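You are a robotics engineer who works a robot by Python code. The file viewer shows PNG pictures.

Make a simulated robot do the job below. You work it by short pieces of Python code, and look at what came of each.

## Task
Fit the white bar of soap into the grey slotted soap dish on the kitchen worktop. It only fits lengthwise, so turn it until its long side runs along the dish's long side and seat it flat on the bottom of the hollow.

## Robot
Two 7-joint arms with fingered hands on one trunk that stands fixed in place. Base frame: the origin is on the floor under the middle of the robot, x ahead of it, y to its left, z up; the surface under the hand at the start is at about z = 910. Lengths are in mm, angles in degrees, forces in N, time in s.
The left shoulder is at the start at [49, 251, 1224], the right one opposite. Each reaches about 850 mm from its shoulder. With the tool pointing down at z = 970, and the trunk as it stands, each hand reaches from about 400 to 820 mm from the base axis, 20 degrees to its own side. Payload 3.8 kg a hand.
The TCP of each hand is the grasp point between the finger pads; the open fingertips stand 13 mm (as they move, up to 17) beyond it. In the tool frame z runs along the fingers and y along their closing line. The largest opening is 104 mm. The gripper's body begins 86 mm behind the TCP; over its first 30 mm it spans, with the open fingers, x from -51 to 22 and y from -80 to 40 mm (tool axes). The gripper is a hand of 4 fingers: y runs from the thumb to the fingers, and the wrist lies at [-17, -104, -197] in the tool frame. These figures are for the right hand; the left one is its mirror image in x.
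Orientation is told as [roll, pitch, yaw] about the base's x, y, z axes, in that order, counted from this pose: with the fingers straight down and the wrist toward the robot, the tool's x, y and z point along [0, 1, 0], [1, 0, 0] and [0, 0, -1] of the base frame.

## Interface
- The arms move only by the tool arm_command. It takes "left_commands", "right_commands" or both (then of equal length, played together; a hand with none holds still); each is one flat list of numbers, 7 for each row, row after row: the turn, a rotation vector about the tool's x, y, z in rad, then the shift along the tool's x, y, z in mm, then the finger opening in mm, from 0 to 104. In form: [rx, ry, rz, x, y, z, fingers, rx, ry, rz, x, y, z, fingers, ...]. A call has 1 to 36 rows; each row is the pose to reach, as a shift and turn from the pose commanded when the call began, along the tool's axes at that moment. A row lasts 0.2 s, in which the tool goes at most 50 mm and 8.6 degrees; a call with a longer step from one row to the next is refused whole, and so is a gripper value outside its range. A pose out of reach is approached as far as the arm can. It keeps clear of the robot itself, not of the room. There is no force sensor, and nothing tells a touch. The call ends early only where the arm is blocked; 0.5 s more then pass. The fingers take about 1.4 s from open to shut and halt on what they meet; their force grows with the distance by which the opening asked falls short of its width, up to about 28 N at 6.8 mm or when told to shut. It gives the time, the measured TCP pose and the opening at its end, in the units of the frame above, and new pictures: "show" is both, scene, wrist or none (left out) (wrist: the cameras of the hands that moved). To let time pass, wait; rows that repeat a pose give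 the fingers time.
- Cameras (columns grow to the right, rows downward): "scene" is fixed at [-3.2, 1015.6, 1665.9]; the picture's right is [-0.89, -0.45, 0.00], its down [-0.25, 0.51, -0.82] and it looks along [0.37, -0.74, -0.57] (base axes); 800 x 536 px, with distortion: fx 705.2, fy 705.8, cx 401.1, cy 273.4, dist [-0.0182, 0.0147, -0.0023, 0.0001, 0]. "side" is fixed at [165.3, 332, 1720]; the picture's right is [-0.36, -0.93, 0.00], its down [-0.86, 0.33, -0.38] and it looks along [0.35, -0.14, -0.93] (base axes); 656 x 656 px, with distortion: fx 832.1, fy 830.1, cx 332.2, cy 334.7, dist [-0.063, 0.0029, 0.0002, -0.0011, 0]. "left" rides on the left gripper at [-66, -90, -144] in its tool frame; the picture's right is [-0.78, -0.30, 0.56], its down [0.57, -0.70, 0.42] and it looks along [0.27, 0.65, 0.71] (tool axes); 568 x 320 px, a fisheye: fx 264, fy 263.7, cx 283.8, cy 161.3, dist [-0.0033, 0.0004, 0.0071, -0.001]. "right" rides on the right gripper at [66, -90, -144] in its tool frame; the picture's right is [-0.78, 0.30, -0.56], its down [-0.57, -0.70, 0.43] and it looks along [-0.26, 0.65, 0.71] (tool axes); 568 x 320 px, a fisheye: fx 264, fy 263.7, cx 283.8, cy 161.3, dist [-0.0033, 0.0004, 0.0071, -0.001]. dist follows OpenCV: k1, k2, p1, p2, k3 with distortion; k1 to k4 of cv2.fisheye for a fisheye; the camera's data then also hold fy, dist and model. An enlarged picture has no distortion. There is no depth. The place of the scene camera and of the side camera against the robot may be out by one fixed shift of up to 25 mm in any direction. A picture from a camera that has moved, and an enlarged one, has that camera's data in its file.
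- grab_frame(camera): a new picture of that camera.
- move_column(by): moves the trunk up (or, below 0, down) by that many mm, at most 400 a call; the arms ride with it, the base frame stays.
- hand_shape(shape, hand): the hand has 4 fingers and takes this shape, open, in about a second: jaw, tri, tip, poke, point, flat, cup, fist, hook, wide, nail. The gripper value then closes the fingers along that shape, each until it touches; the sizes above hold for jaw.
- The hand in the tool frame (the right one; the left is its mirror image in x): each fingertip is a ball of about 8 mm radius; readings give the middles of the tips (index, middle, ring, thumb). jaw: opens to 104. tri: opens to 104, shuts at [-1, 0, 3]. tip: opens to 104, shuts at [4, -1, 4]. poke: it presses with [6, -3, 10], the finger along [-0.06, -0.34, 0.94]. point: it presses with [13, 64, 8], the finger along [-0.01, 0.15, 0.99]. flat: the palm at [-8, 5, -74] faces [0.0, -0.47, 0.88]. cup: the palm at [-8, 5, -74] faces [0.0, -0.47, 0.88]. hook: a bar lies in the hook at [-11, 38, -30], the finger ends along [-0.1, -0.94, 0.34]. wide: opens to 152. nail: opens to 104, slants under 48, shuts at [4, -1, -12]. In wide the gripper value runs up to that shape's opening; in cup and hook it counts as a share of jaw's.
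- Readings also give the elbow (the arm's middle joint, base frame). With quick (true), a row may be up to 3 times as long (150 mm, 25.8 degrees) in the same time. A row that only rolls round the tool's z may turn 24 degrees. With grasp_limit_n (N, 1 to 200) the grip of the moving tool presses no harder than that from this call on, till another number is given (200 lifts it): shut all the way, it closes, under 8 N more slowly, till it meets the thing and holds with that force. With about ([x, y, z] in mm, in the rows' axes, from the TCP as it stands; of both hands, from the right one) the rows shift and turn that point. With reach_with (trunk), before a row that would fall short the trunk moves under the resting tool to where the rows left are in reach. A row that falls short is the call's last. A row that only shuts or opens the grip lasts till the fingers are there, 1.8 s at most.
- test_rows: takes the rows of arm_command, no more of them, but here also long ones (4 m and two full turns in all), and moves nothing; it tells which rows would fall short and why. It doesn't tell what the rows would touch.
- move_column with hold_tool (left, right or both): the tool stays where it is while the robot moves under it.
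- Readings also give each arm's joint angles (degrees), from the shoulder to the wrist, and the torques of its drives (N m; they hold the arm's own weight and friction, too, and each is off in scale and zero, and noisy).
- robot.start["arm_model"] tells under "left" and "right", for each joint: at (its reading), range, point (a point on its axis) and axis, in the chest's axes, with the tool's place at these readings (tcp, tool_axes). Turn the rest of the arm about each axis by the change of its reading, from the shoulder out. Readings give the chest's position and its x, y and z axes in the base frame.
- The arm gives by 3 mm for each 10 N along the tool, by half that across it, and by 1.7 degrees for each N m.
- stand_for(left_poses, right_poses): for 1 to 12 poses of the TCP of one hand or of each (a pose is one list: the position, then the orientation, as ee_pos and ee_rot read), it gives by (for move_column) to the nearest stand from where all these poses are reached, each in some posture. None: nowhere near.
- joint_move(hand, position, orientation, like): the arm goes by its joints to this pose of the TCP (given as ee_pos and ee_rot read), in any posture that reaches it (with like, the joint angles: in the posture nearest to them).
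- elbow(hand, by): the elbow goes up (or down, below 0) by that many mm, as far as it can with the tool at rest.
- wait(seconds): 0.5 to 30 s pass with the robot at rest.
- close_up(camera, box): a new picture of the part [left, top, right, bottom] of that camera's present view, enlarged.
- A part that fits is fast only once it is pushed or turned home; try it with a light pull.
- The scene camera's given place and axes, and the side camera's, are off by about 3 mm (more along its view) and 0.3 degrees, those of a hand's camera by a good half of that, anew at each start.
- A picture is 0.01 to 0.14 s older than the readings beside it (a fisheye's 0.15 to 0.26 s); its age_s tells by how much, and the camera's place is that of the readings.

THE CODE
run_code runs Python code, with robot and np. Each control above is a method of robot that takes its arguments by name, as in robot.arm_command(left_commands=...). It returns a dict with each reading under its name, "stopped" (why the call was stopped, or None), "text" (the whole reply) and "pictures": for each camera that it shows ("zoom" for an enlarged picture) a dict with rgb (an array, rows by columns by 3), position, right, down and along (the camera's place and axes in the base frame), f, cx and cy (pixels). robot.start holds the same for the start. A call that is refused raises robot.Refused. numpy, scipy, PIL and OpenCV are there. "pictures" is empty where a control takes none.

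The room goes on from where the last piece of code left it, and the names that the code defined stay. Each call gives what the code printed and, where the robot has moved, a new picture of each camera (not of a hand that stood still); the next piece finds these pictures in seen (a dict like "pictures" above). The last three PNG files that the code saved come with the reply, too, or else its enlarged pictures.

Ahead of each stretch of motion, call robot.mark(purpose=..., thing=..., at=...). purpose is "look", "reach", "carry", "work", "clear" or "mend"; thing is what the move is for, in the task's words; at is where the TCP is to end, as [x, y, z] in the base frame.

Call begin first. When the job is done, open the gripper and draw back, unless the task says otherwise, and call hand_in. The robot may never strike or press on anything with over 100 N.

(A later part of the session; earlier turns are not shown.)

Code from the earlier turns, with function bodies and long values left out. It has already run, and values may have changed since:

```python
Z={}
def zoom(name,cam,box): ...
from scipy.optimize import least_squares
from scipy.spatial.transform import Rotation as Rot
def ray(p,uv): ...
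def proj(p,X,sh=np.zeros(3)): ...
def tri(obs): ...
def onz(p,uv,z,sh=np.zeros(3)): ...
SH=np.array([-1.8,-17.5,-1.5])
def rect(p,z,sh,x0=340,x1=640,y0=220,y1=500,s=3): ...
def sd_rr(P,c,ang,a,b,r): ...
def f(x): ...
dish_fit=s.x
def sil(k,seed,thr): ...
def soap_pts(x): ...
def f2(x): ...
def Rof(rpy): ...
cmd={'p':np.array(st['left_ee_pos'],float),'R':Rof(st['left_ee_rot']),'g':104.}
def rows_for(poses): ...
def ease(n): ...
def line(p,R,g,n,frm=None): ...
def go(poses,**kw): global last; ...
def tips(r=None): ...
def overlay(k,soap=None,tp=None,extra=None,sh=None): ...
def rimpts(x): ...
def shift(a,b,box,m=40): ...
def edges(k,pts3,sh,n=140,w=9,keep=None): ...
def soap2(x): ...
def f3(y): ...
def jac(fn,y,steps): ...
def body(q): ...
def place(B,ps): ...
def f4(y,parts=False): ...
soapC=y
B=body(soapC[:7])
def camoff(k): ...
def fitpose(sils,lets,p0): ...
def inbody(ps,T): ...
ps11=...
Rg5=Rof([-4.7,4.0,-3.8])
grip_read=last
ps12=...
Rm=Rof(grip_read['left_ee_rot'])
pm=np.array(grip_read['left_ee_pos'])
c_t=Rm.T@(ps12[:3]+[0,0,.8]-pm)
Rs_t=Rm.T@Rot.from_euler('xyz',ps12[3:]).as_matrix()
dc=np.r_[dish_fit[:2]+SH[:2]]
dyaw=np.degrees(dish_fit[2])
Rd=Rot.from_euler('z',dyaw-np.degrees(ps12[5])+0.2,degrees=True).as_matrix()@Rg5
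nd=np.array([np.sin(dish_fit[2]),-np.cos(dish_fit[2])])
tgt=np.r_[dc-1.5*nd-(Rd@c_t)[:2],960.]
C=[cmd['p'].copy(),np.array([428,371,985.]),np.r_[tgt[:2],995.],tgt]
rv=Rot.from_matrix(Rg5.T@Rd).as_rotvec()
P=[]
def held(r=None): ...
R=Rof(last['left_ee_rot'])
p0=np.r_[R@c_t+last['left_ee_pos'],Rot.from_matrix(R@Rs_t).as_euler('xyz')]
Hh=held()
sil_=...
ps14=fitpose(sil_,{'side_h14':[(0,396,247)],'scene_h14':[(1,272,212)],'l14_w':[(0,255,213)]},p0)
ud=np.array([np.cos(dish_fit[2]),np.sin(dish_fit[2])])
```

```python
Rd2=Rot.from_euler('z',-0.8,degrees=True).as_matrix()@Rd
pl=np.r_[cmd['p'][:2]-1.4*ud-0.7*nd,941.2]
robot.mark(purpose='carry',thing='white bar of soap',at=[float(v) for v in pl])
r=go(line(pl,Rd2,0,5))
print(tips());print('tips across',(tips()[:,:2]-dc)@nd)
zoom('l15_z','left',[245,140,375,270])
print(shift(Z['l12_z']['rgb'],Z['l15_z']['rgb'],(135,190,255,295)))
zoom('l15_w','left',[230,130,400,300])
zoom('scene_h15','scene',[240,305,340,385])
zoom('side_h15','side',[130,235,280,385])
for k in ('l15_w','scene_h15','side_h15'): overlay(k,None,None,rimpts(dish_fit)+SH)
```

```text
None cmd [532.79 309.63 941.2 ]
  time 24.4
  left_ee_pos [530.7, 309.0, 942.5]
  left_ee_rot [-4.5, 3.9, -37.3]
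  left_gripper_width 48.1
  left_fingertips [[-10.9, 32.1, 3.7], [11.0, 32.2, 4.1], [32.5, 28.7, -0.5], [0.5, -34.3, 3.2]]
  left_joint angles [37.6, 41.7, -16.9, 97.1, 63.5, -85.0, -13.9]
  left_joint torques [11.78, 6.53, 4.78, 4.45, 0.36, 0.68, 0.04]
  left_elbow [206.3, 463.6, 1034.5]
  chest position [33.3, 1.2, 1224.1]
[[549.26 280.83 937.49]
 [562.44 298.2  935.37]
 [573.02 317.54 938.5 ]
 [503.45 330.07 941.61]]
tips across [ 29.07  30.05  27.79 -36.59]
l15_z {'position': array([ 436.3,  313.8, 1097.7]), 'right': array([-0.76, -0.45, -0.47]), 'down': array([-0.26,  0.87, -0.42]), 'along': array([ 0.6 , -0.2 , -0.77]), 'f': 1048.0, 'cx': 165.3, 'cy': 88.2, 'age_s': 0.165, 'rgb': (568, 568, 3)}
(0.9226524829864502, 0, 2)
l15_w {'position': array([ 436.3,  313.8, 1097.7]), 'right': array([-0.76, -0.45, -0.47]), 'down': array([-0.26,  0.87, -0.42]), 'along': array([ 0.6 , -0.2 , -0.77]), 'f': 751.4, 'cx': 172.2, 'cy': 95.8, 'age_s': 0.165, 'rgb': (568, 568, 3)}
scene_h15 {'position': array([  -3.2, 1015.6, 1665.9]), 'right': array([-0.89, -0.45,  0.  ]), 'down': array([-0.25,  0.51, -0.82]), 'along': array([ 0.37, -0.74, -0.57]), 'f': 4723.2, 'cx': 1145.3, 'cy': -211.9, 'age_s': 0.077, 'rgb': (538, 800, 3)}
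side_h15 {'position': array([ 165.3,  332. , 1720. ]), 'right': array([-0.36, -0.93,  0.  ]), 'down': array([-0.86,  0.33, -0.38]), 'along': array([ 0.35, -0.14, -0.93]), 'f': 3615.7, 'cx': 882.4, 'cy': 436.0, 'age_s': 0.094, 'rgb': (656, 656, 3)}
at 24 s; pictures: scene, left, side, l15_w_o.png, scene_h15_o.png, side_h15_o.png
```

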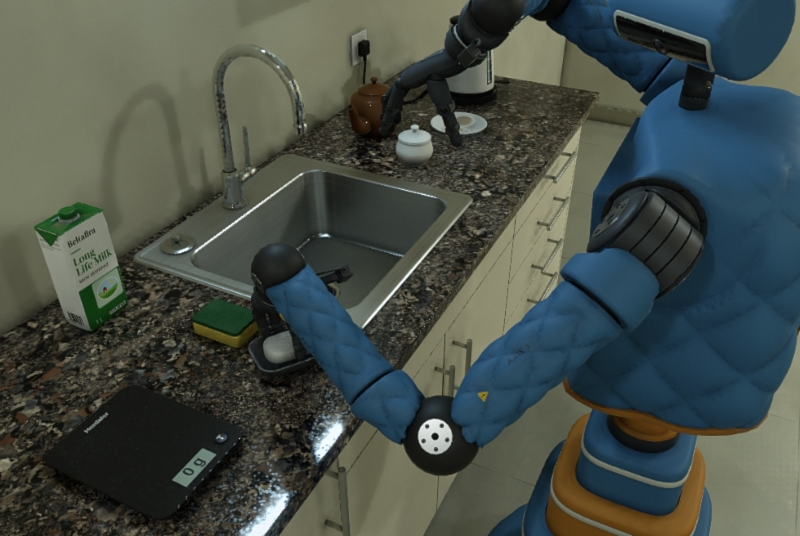

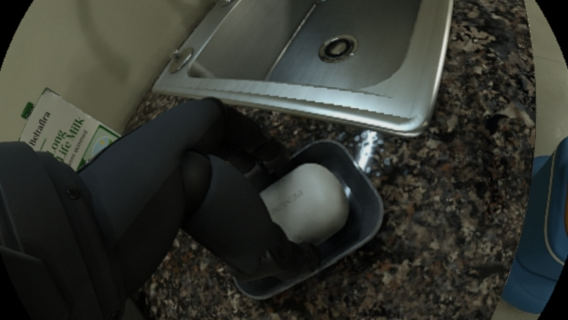

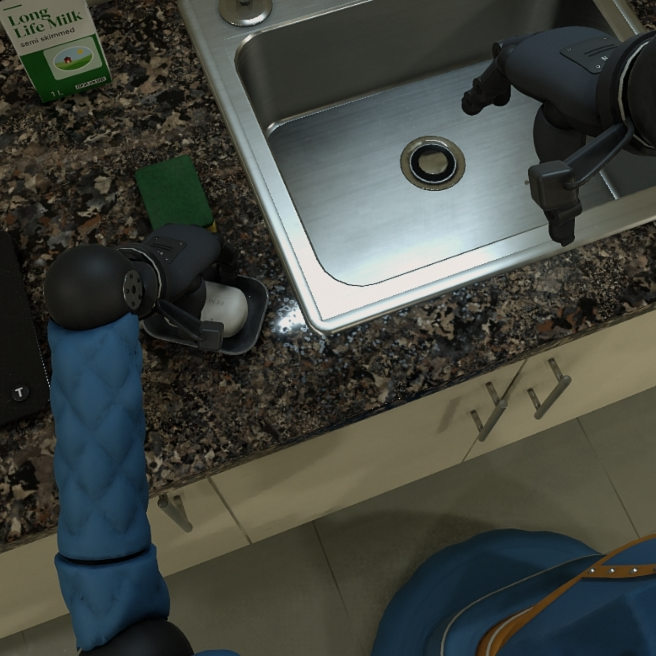

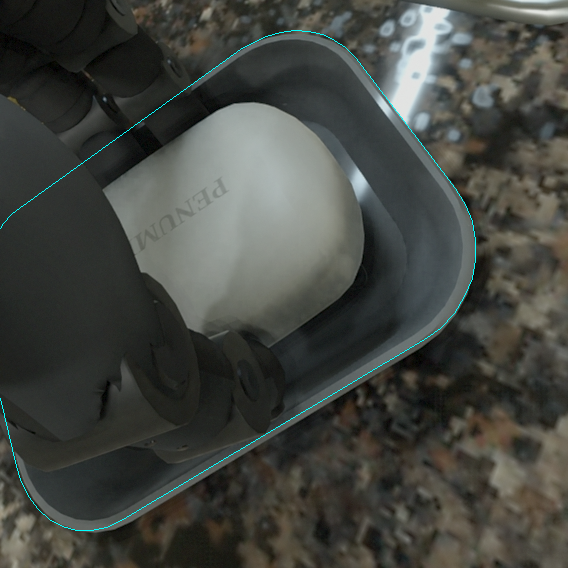

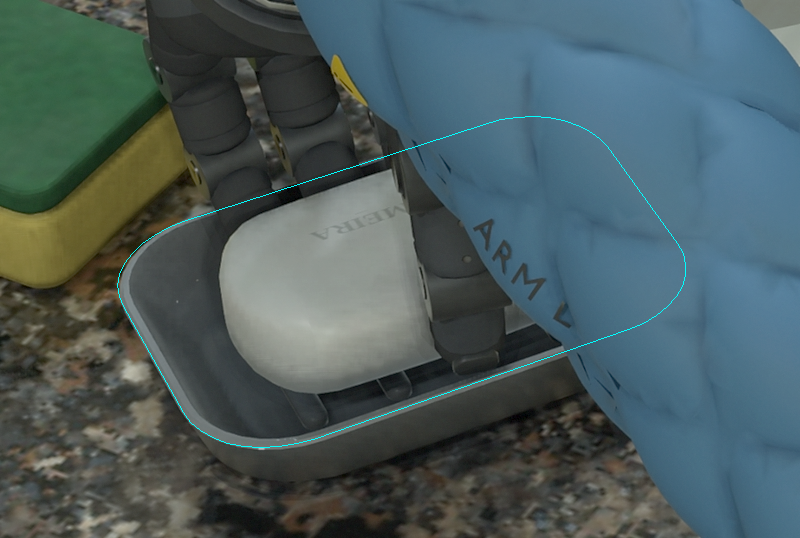

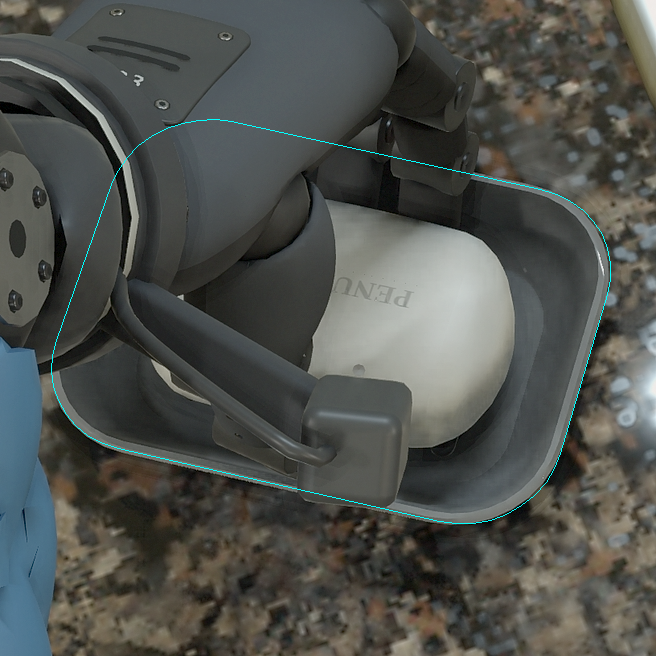

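```python
robot.mark(purpose='clear',thing='white bar of soap',at=[float(pl[0]),float(pl[1]),941.2])
r=go([(pl,Rd2,54.5),(pl,Rd2,54.5)])
print(tips());print('tips across',(tips()[:,:2]-dc)@nd)
zoom('l16_w','left',[230,130,400,300])
zoom('scene_h16','scene',[240,305,340,385])
for k in ('l16_w','scene_h16'): overlay(k,None,None,rimpts(dish_fit)+SH)
```

```text
None cmd [532.79 309.63 941.2 ]
  time 25.7
  left_ee_pos [532.3, 309.1, 943.2]
  left_ee_rot [-4.5, 3.8, -37.3]
  left_gripper_width 52.9
  left_fingertips [[-9.7, 34.8, 3.5], [10.5, 33.4, 2.7], [32.5, 32.0, 0.5], [0.0, -35.3, 3.0]]
  left_joint angles [37.7, 41.7, -16.9, 97.1, 63.5, -85.0, -13.9]
  left_joint torques [11.42, 6.05, 4.05, 3.87, 0.23, 0.39, 0.07]
  left_elbow [206.3, 463.6, 1034.5]
  chest position [33.3, 1.0, 1224.1]
[[553.75 280.26 938.17]
 [564.84 297.2  937.48]
 [577.15 315.62 938.04]
 [503.98 330.38 942.56]]
tips across [ 33.09  32.6   32.27 -36.34]
l16_w {'position': array([ 435.4,  314. , 1098.1]), 'right': array([-0.76, -0.45, -0.47]), 'down': array([-0.26,  0.87, -0.42]), 'along': array([ 0.6 , -0.2 , -0.77]), 'f': 751.4, 'cx': 172.2, 'cy': 95.8, 'age_s': 0.164, 'rgb': (568, 568, 3)}
scene_h16 {'position': array([  -3.2, 1015.6, 1665.9]), 'right': array([-0.89, -0.45,  0.  ]), 'down': array([-0.25,  0.51, -0.82]), 'along': array([ 0.37, -0.74, -0.57]), 'f': 4723.2, 'cx': 1145.3, 'cy': -211.9, 'age_s': 0.042, 'rgb': (538, 800, 3)}
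at 26 s; pictures: scene, left, side, scene_h16.png, l16_w_o.png, scene_h16_o.png
```

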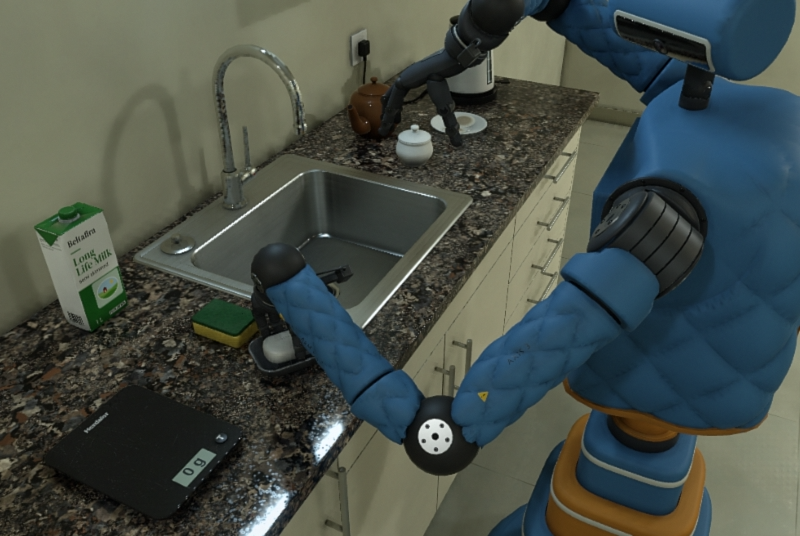

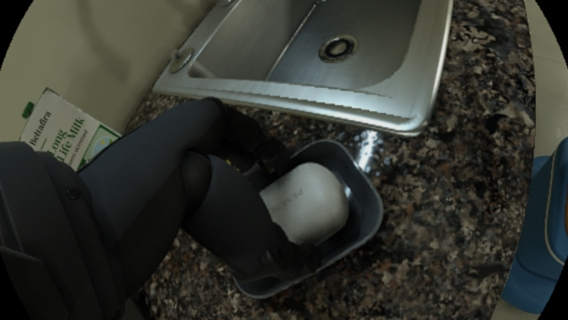

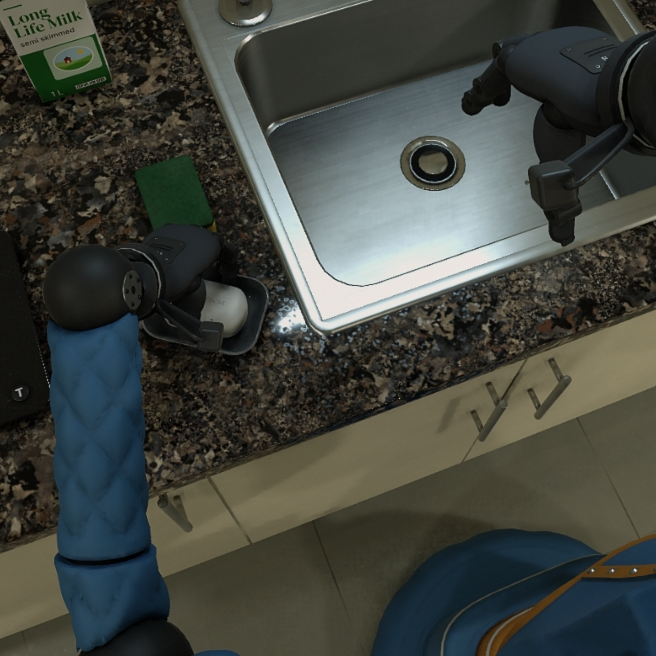

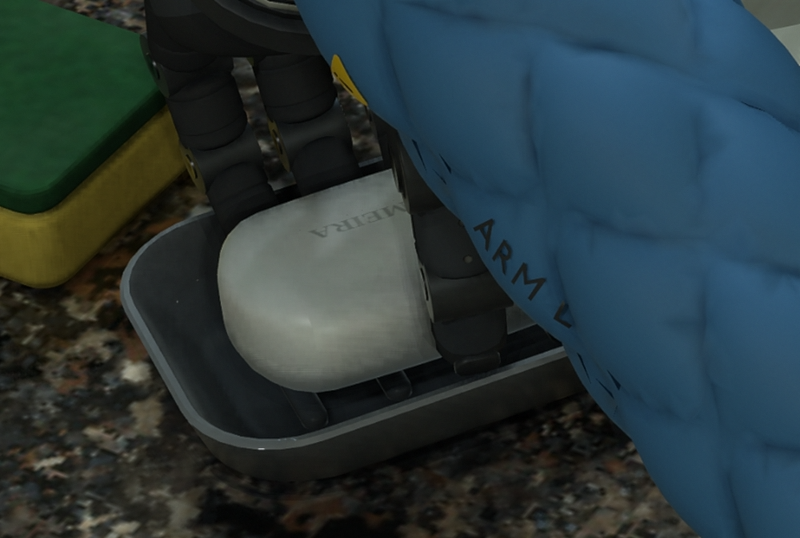

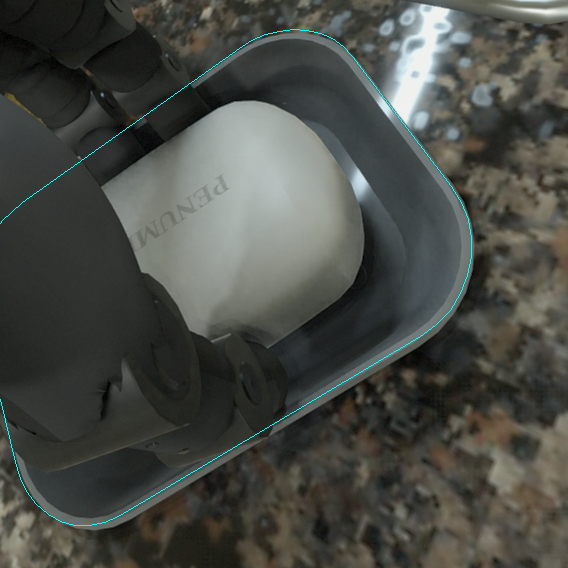

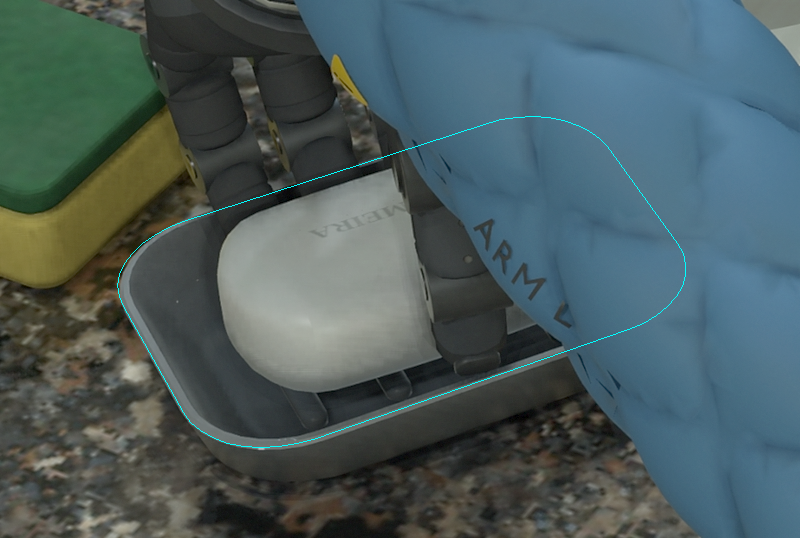

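```python
pl2=pl+[0,0,3.]
r=go([(pl+[0,0,1.5],Rd2,60),(pl2,Rd2,61),(pl2,Rd2,61)])
print(tips());print('tips across',(tips()[:,:2]-dc)@nd)
```

```text
None cmd [532.79 309.63 944.2 ]
  time 26.8
  left_ee_pos [531.6, 309.3, 947.2]
  left_ee_rot [-4.6, 3.8, -37.3]
  left_gripper_width 62.9
  left_fingertips [[-10.1, 37.7, 3.3], [11.4, 41.5, 4.2], [33.3, 37.3, -0.7], [0.0, -39.2, 3.0]]
  left_joint angles [38.0, 41.8, -16.9, 97.2, 63.6, -85.4, -13.6]
  left_joint torques [12.65, 6.42, 4.72, 4.2, 0.32, 0.65, 0.08]
  left_elbow [208.7, 455.7, 1035.3]
  chest position [33.4, 1.2, 1224.1]
[[555.13 278.39 942.23]
 [570.95 293.18 939.36]
 [581.25 313.27 942.76]
 [500.18 332.93 946.81]]
tips across [ 35.29  39.91  36.98 -40.91]
at 27 s; pictures: scene, left, side
```

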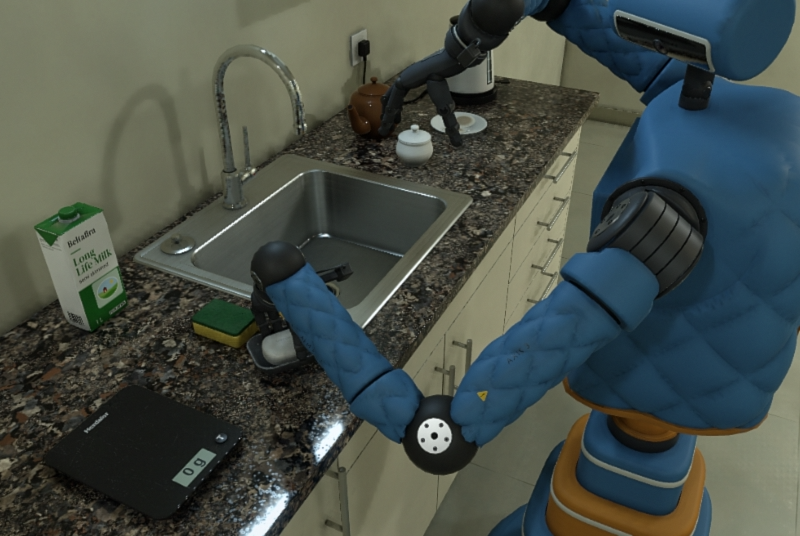

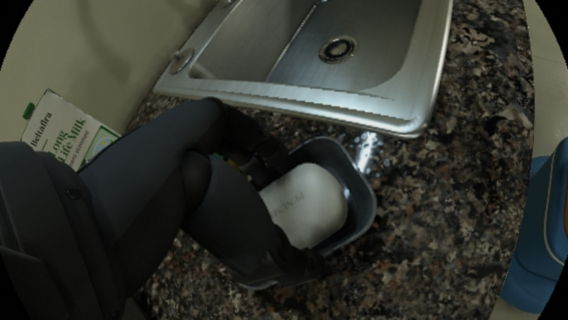

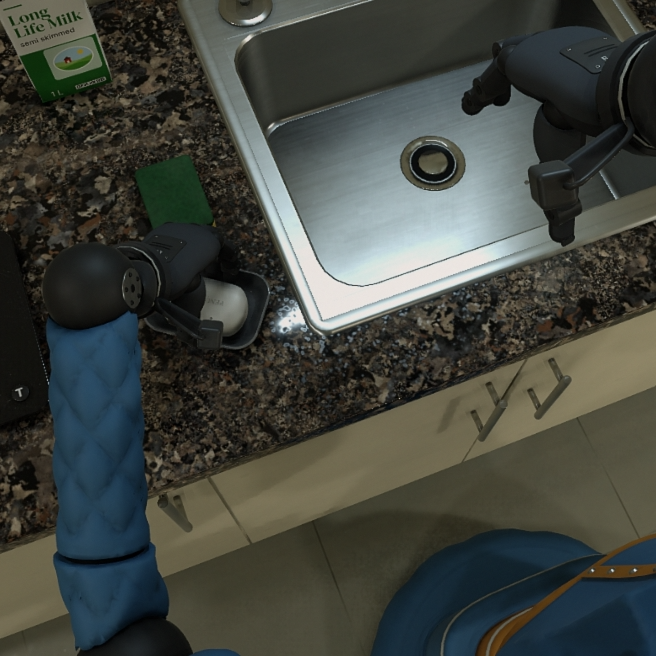

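```python
zoom('l17_w','left',[230,130,400,300])
zoom('scene_h17','scene',[240,305,340,385])
zoom('side_h17','side',[130,235,280,385])
for k in ('l17_w','scene_h17','side_h17'): overlay(k,None,None,rimpts(dish_fit)+SH)
```

```text
l17_w {'position': array([ 435.8,  314.1, 1101.7]), 'right': array([-0.76, -0.45, -0.47]), 'down': array([-0.26,  0.87, -0.42]), 'along': array([ 0.6 , -0.2 , -0.78]), 'f': 751.4, 'cx': 172.2, 'cy': 95.8, 'age_s': 0.162, 'rgb': (568, 568, 3)}
scene_h17 {'position': array([  -3.2, 1015.6, 1665.9]), 'right': array([-0.89, -0.45,  0.  ]), 'down': array([-0.25,  0.51, -0.82]), 'along': array([ 0.37, -0.74, -0.57]), 'f': 4723.2, 'cx': 1145.3, 'cy': -211.9, 'age_s': 0.074, 'rgb': (538, 800, 3)}
side_h17 {'position': array([ 165.3,  332. , 1720. ]), 'right': array([-0.36, -0.93,  0.  ]), 'down': array([-0.86,  0.33, -0.38]), 'along': array([ 0.35, -0.14, -0.93]), 'f': 3615.7, 'cx': 882.4, 'cy': 436.0, 'age_s': 0.091, 'rgb': (656, 656, 3)}
at 27 s; pictures: l17_w_o.png, scene_h17_o.png, side_h17_o.png
```

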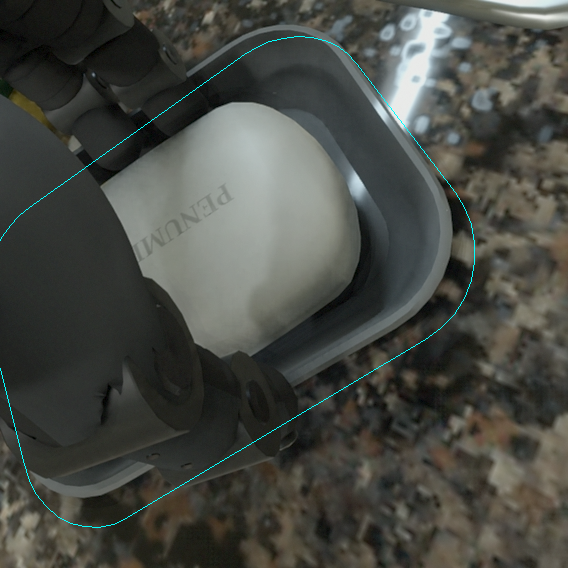

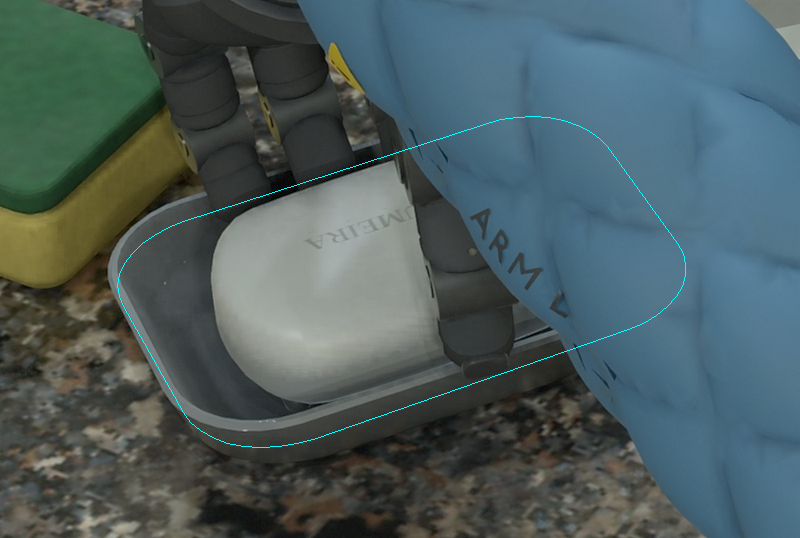

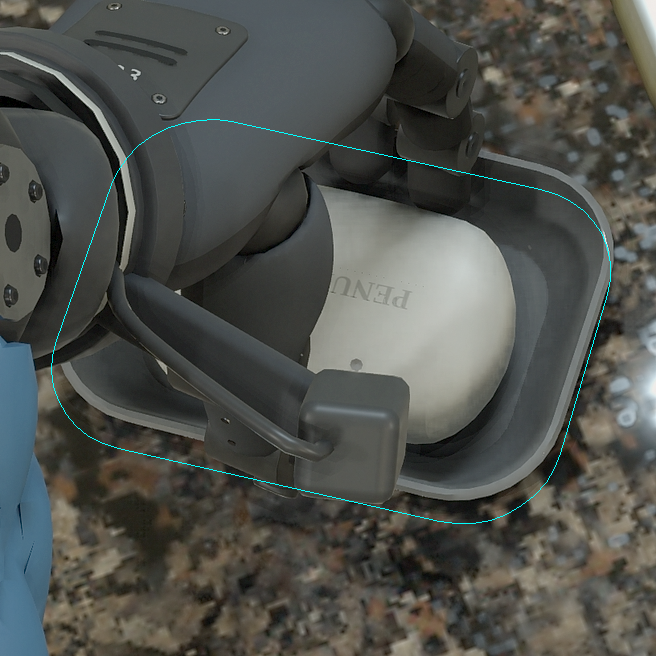

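```python
rim17={'side_h17':[(500,156),(545,167),(582,188),(605,225),(608,255),(590,320),(572,388),(553,453),(522,486),(472,501),(430,497),(200,440),(115,418),(75,392)],
       'scene_h17':[(108,268),(118,240),(142,215),(195,194),(135,327),(165,385),(200,420),(245,431),(290,425),(380,395),(450,372)]}
def fitrim(obs,x0):
    def f(x):
        return np.concatenate([sd_rr(np.array([onz(Z[k],uv,dish_fit[6])[:2] for uv in pts]),x[:2],x[2],*dish_fit[3:6]) for k,pts in obs.items()])
    s=least_squares(f,x0);print('dish',s.x[:2]+SH[:2],np.degrees(s.x[2]),np.std(s.fun));return np.r_[s.x,dish_fit[3:]]
d17=fitrim(rim17,dish_fit[:3])
ps17=fitpose({'side_h17':[(325,186),(380,198),(440,213),(475,226),(500,253),(514,295),(514,340),(500,385),(475,420),(445,440),(415,444)],
 'scene_h17':[(390,163),(320,185),(255,208),(228,227),(213,258),(211,295),(222,340),(245,375),(275,396),(310,403),(350,396)],
 'l17_w':[(105,184),(160,145),(210,112),(235,102),(270,106),(305,130),(338,170),(358,220),(360,262),(346,290),(300,324),(262,350)]},
 {'side_h17':[(0,411,291)],'scene_h17':[(1,303,243)],'l17_w':[(0,225,183)]},ps14-[0,0,24,0,0,0])
dc17=d17[:2]+SH[:2]
print('offset along, across',(ps17[:2]-dc17)@ud,(ps17[:2]-dc17)@nd)
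print(inbody(ps17,tips()))
for k in ('l17_w','scene_h17','side_h17'): overlay(k,place(B,ps17),tips(),rimpts(d17)+SH)
```

```text
dish [540.4 308.1] 54.02710608240527 0.7300713157744986
pose [536.63 310.06 937.78] [-5.82  0.98 54.09] res 0.3311640112474173 lowest 921.7294081817616
offset along, across -0.5307479287128553 -4.213116264301708
[[-14.87 -33.81   0.77]
 [  6.44 -37.67  -2.14]
 [ 28.69 -34.63   1.97]
 [ -3.    41.8   13.29]]
at 27 s; pictures: l17_w_o.png, scene_h17_o.png, side_h17_o.png
```

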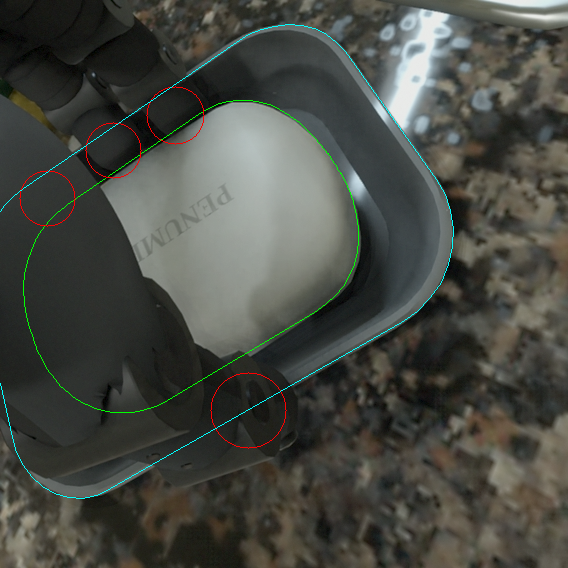

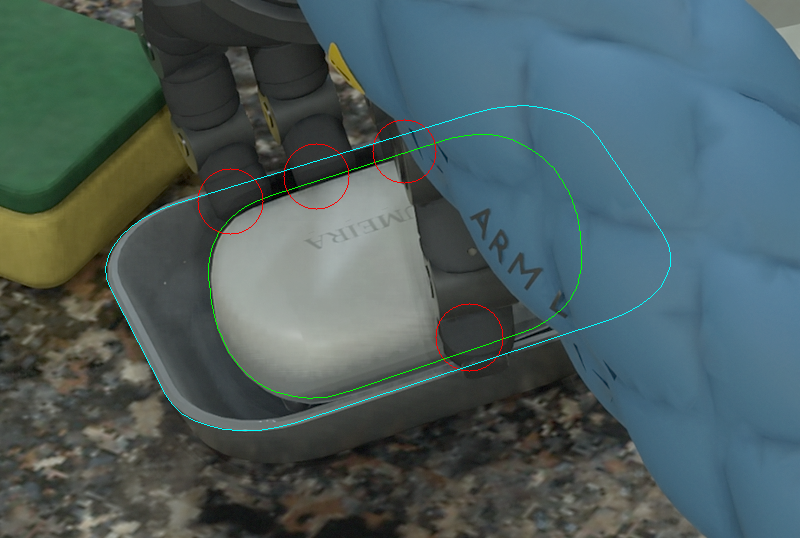

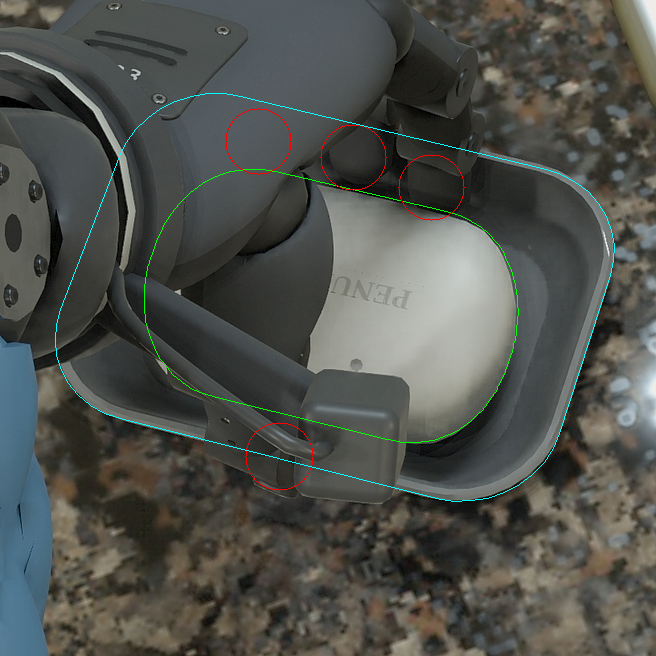

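```python
pe=np.array([425,450,1200.]);Re=Rof([0,0,-5])
p0=cmd['p'].copy();Ra=cmd['R']
C=[p0,p0+[0,0,130],np.array([470,395,1130.]),pe];rv=Rot.from_matrix(Ra.T@Re).as_rotvec();P=[]
for s_ in ease(14):
    p=(1-s_)**3*C[0]+3*(1-s_)**2*s_*C[1]+3*(1-s_)*s_**2*C[2]+s_**3*C[3]
    w=np.clip((p[2]-p0[2]-25)/(pe[2]-p0[2]-25),0,1)
    P.append((p,Ra@Rot.from_rotvec(rv*w).as_matrix(),61+43*np.clip((p[2]-p0[2]-30)/120,0,1)))
print([tuple(np.round(p-p0)) for p,_,_ in P[:5]])
t=robot.test_rows(left_commands=rows_for(P));print(t['text'])
assert 'every row is in reach' in t['text']
robot.mark(purpose='clear',thing='white bar of soap',at=[425,450,1200])
r=go(P)
zoom('scene_f','scene',[240,305,345,385])
zoom('side_f','side',[130,230,280,380])
zoom('l_f','left',[380,115,475,205])
```

```text
[(np.float64(-0.0), np.float64(0.0), np.float64(5.0)), (np.float64(-0.0), np.float64(1.0), np.float64(19.0)), (np.float64(-2.0), np.float64(3.0), np.float64(40.0)), (np.float64(-6.0), np.float64(8.0), np.float64(66.0)), (np.float64(-13.0), np.float64(18.0), np.float64(95.0))]
every row is in reach
left fingertips at the last pose, as now bent (base frame): [[461.0, 436.0, 1197.0], [467.0, 457.0, 1197.0], [465.0, 479.0, 1201.0], [384.0, 453.0, 1198.0]]
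None cmd [ 425.  450. 1200.]
  time 30.0
  left_ee_pos [423.5, 448.8, 1200.0]
  left_ee_rot [0.0, 0.2, -4.9]
  left_gripper_width 96.2
  left_fingertips [[-12.1, 54.2, 3.5], [11.6, 59.0, 4.3], [35.9, 59.4, 1.2], [0.1, -59.4, 1.8]]
  left_joint angles [48.6, 78.1, -3.0, 113.6, 83.5, -97.6, 20.4]
  left_joint torques [7.19, 8.71, 5.45, 0.28, -0.24, 0.82, 0.14]
  left_elbow [117.3, 566.2, 1198.2]
  chest position [31.3, 2.3, 1227.3]
scene_f {'position': array([  -3.2, 1015.6, 1665.9]), 'right': array([-0.89, -0.45,  0.  ]), 'down': array([-0.25,  0.51, -0.82]), 'along': array([ 0.37, -0.74, -0.57]), 'f': 4723.2, 'cx': 1128.5, 'cy': -211.9, 'age_s': 0.094, 'rgb': (538, 800, 3)}
side_f {'position': array([ 165.3,  332. , 1720. ]), 'right': array([-0.36, -0.93,  0.  ]), 'down': array([-0.86,  0.33, -0.38]), 'along': array([ 0.35, -0.14, -0.93]), 'f': 3615.7, 'cx': 882.4, 'cy': 458.1, 'age_s': 0.07, 'rgb': (656, 656, 3)}
l_f {'position': array([ 329.1,  389.7, 1345.5]), 'right': array([-0.36, -0.75, -0.56]), 'down': array([-0.65,  0.63, -0.42]), 'along': array([ 0.67,  0.21, -0.71]), 'f': 1100.5, 'cx': -420.2, 'cy': 290.5, 'age_s': 0.181, 'rgb': (568, 568, 3)}
at 31 s; pictures: scene, left, side, scene_f.png, side_f.png, l_f.png
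```

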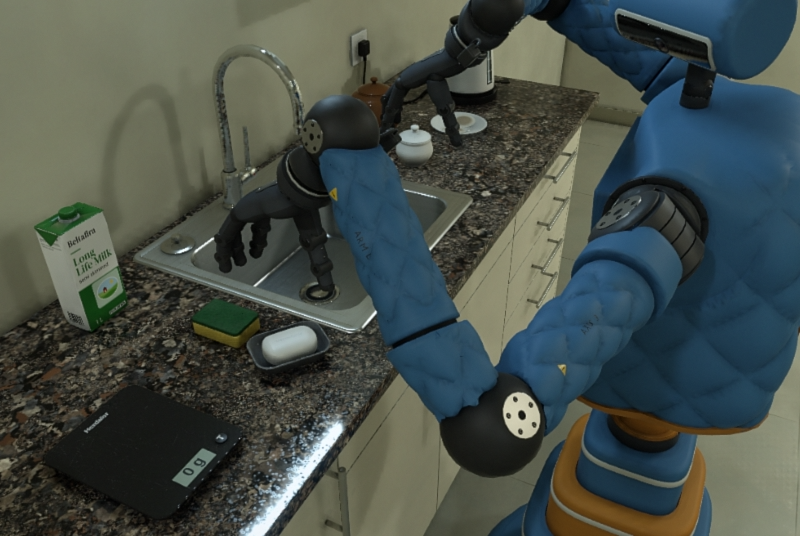

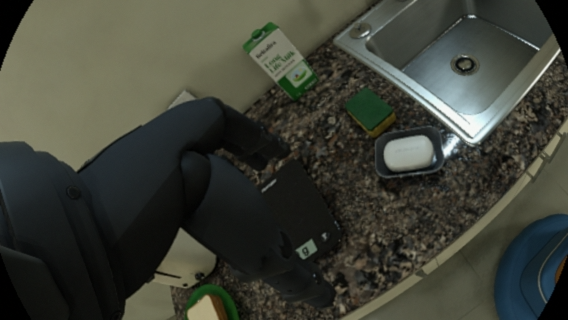

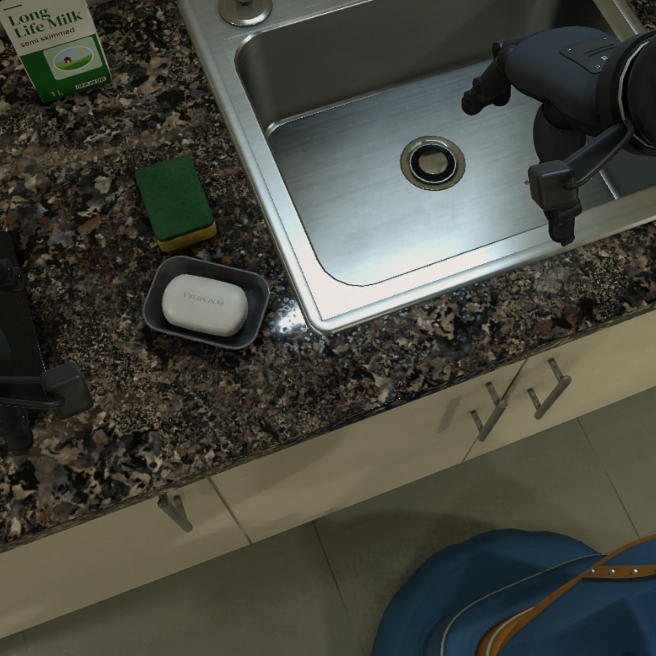

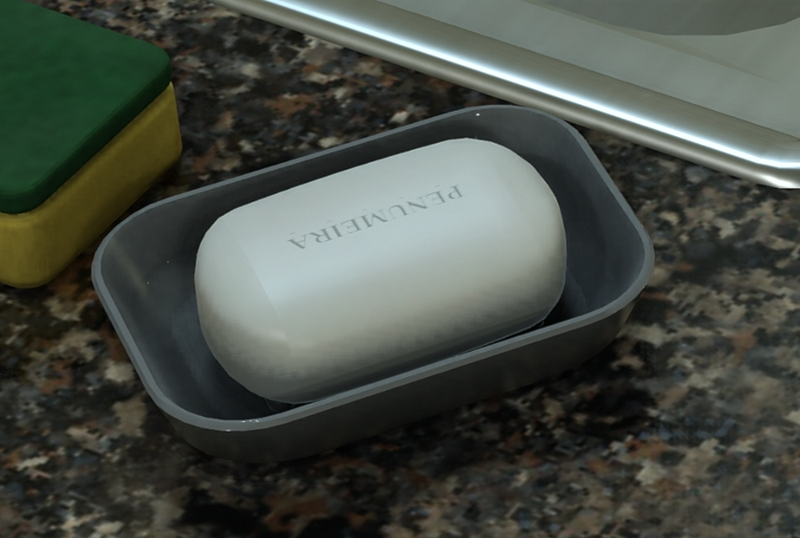

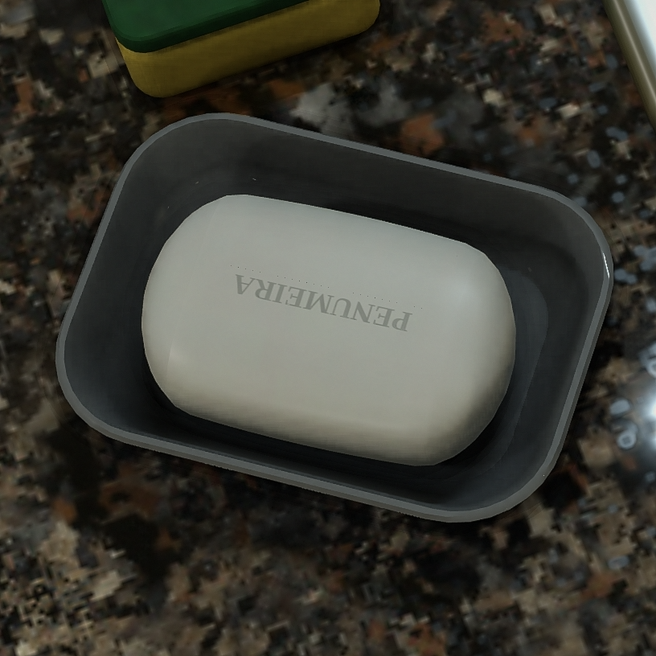

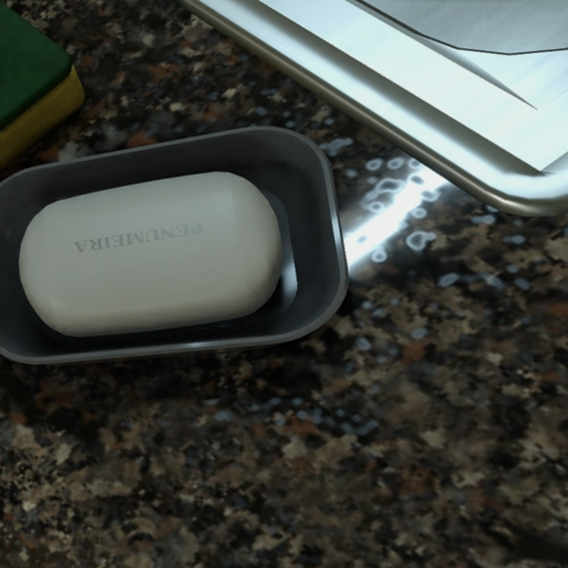

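```python
df=fitrim({'side_f':[(222,113),(300,130),(400,155),(500,180),(548,191),(590,217),(610,255),(612,280),(590,355),(570,425),(552,476),(520,508),(470,522),(430,517),(300,487),(200,461),(112,437),(72,408),(56,362),(70,310),(95,235),(118,172),(145,137),(180,118)],
 'scene_f':[(91,268),(101,240),(126,215),(200,189),(330,146),(450,110),(500,104),(545,112),(572,127),(615,190),(652,245),(650,275),(625,305),(520,345),(400,387),(275,426),(230,431),(185,420),(150,388),(120,330)]},d17[:3])
Hh=place(B,ps17)
sil_={k:edges(k,Hh,SH,w=12) for k in ('side_f','scene_f')}
psf=fitpose(sil_,{'side_f':[(0,411,313),(1,233,274)],'scene_f':[(0,452,185),(1,286,243)]},ps17)
dcf=df[:2]+SH[:2];u_=np.array([np.cos(df[2]),np.sin(df[2])]);n_=np.array([u_[1],-u_[0]])
print('offset along, across',(psf[:2]-dcf)@u_,(psf[:2]-dcf)@n_,'yaw diff',np.degrees(psf[5]-df[2]),'dish moved',np.linalg.norm(dcf-dc))
print('P,A now',tri([(Z['side_f'],(411,313)),(Z['scene_f'],(452,185))]),tri([(Z['side_f'],(233,274)),(Z['scene_f'],(286,243))]))
print('rise over worktop pose',psf[2]-soapC[9])
# rib top height from the first pictures: top silhouettes vs. worktop
zoom('right_f','right',[70,90,140,170])
```

```text
dish [540.55 307.92] 54.25864176282665 0.6374137478061616
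pose [536.47 310.05 938.14] [-7.92  0.53 55.23] res 0.3400444306546549 lowest 921.8709493308037
offset along, across -0.6524654461549508 -4.550692965769085 yaw diff 0.9669717544019525 dish moved 6.591084102912059
P,A now (array([528.48, 309.36, 953.46]), array([0.13, 0.13])) (array([551.99, 344.81, 953.83]), array([0.59, 0.59]))
rise over worktop pose 9.556337778016541
right_f {'position': array([ 334.6,  135.8, 1363.8]), 'right': array([ 0.3 , -0.77,  0.56]), 'down': array([-0.7 , -0.57, -0.42]), 'along': array([ 0.65, -0.27, -0.71]), 'f': 1180.7, 'cx': 1284.3, 'cy': 472.9, 'age_s': 0.21, 'rgb': (568, 568, 3)}
at 33 s; pictures: right_f.png
```

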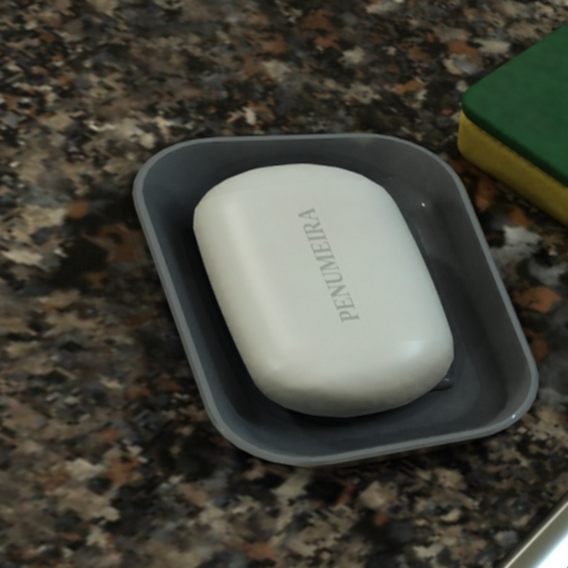

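```python
a=Z['side_f']['rgb'].copy()
zoom('side_f2','side',[130,230,280,380])
print('lettering',shift(a,Z['side_f2']['rgb'],(225,265,420,340),10))
S0=robot.start['pictures']['side']['rgb'];S1_=robot.grab_frame(camera='side')['pictures']['side']['rgb']
print('sponge',shift(S0,S1_,(135,152,218,250),8),'milk',shift(S0,S1_,(15,15,110,100),8))
```

```text
side_f2 {'position': array([ 165.3,  332. , 1720. ]), 'right': array([-0.36, -0.93,  0.  ]), 'down': array([-0.86,  0.33, -0.38]), 'along': array([ 0.35, -0.14, -0.93]), 'f': 3615.7, 'cx': 882.4, 'cy': 458.1, 'age_s': 0.088, 'rgb': (656, 656, 3)}
lettering (0.9942855834960938, 0, 0)
sponge (0.9937868118286133, 0, 0) milk (0.9994154572486877, 0, 0)
at 35 s; pictures: side_f2.png
```

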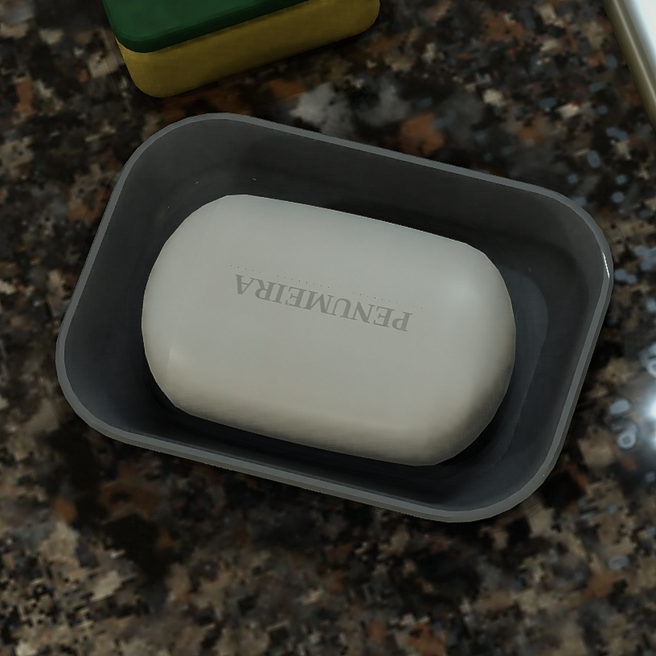

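Request:
hand_in()

```text
Handed in.
```

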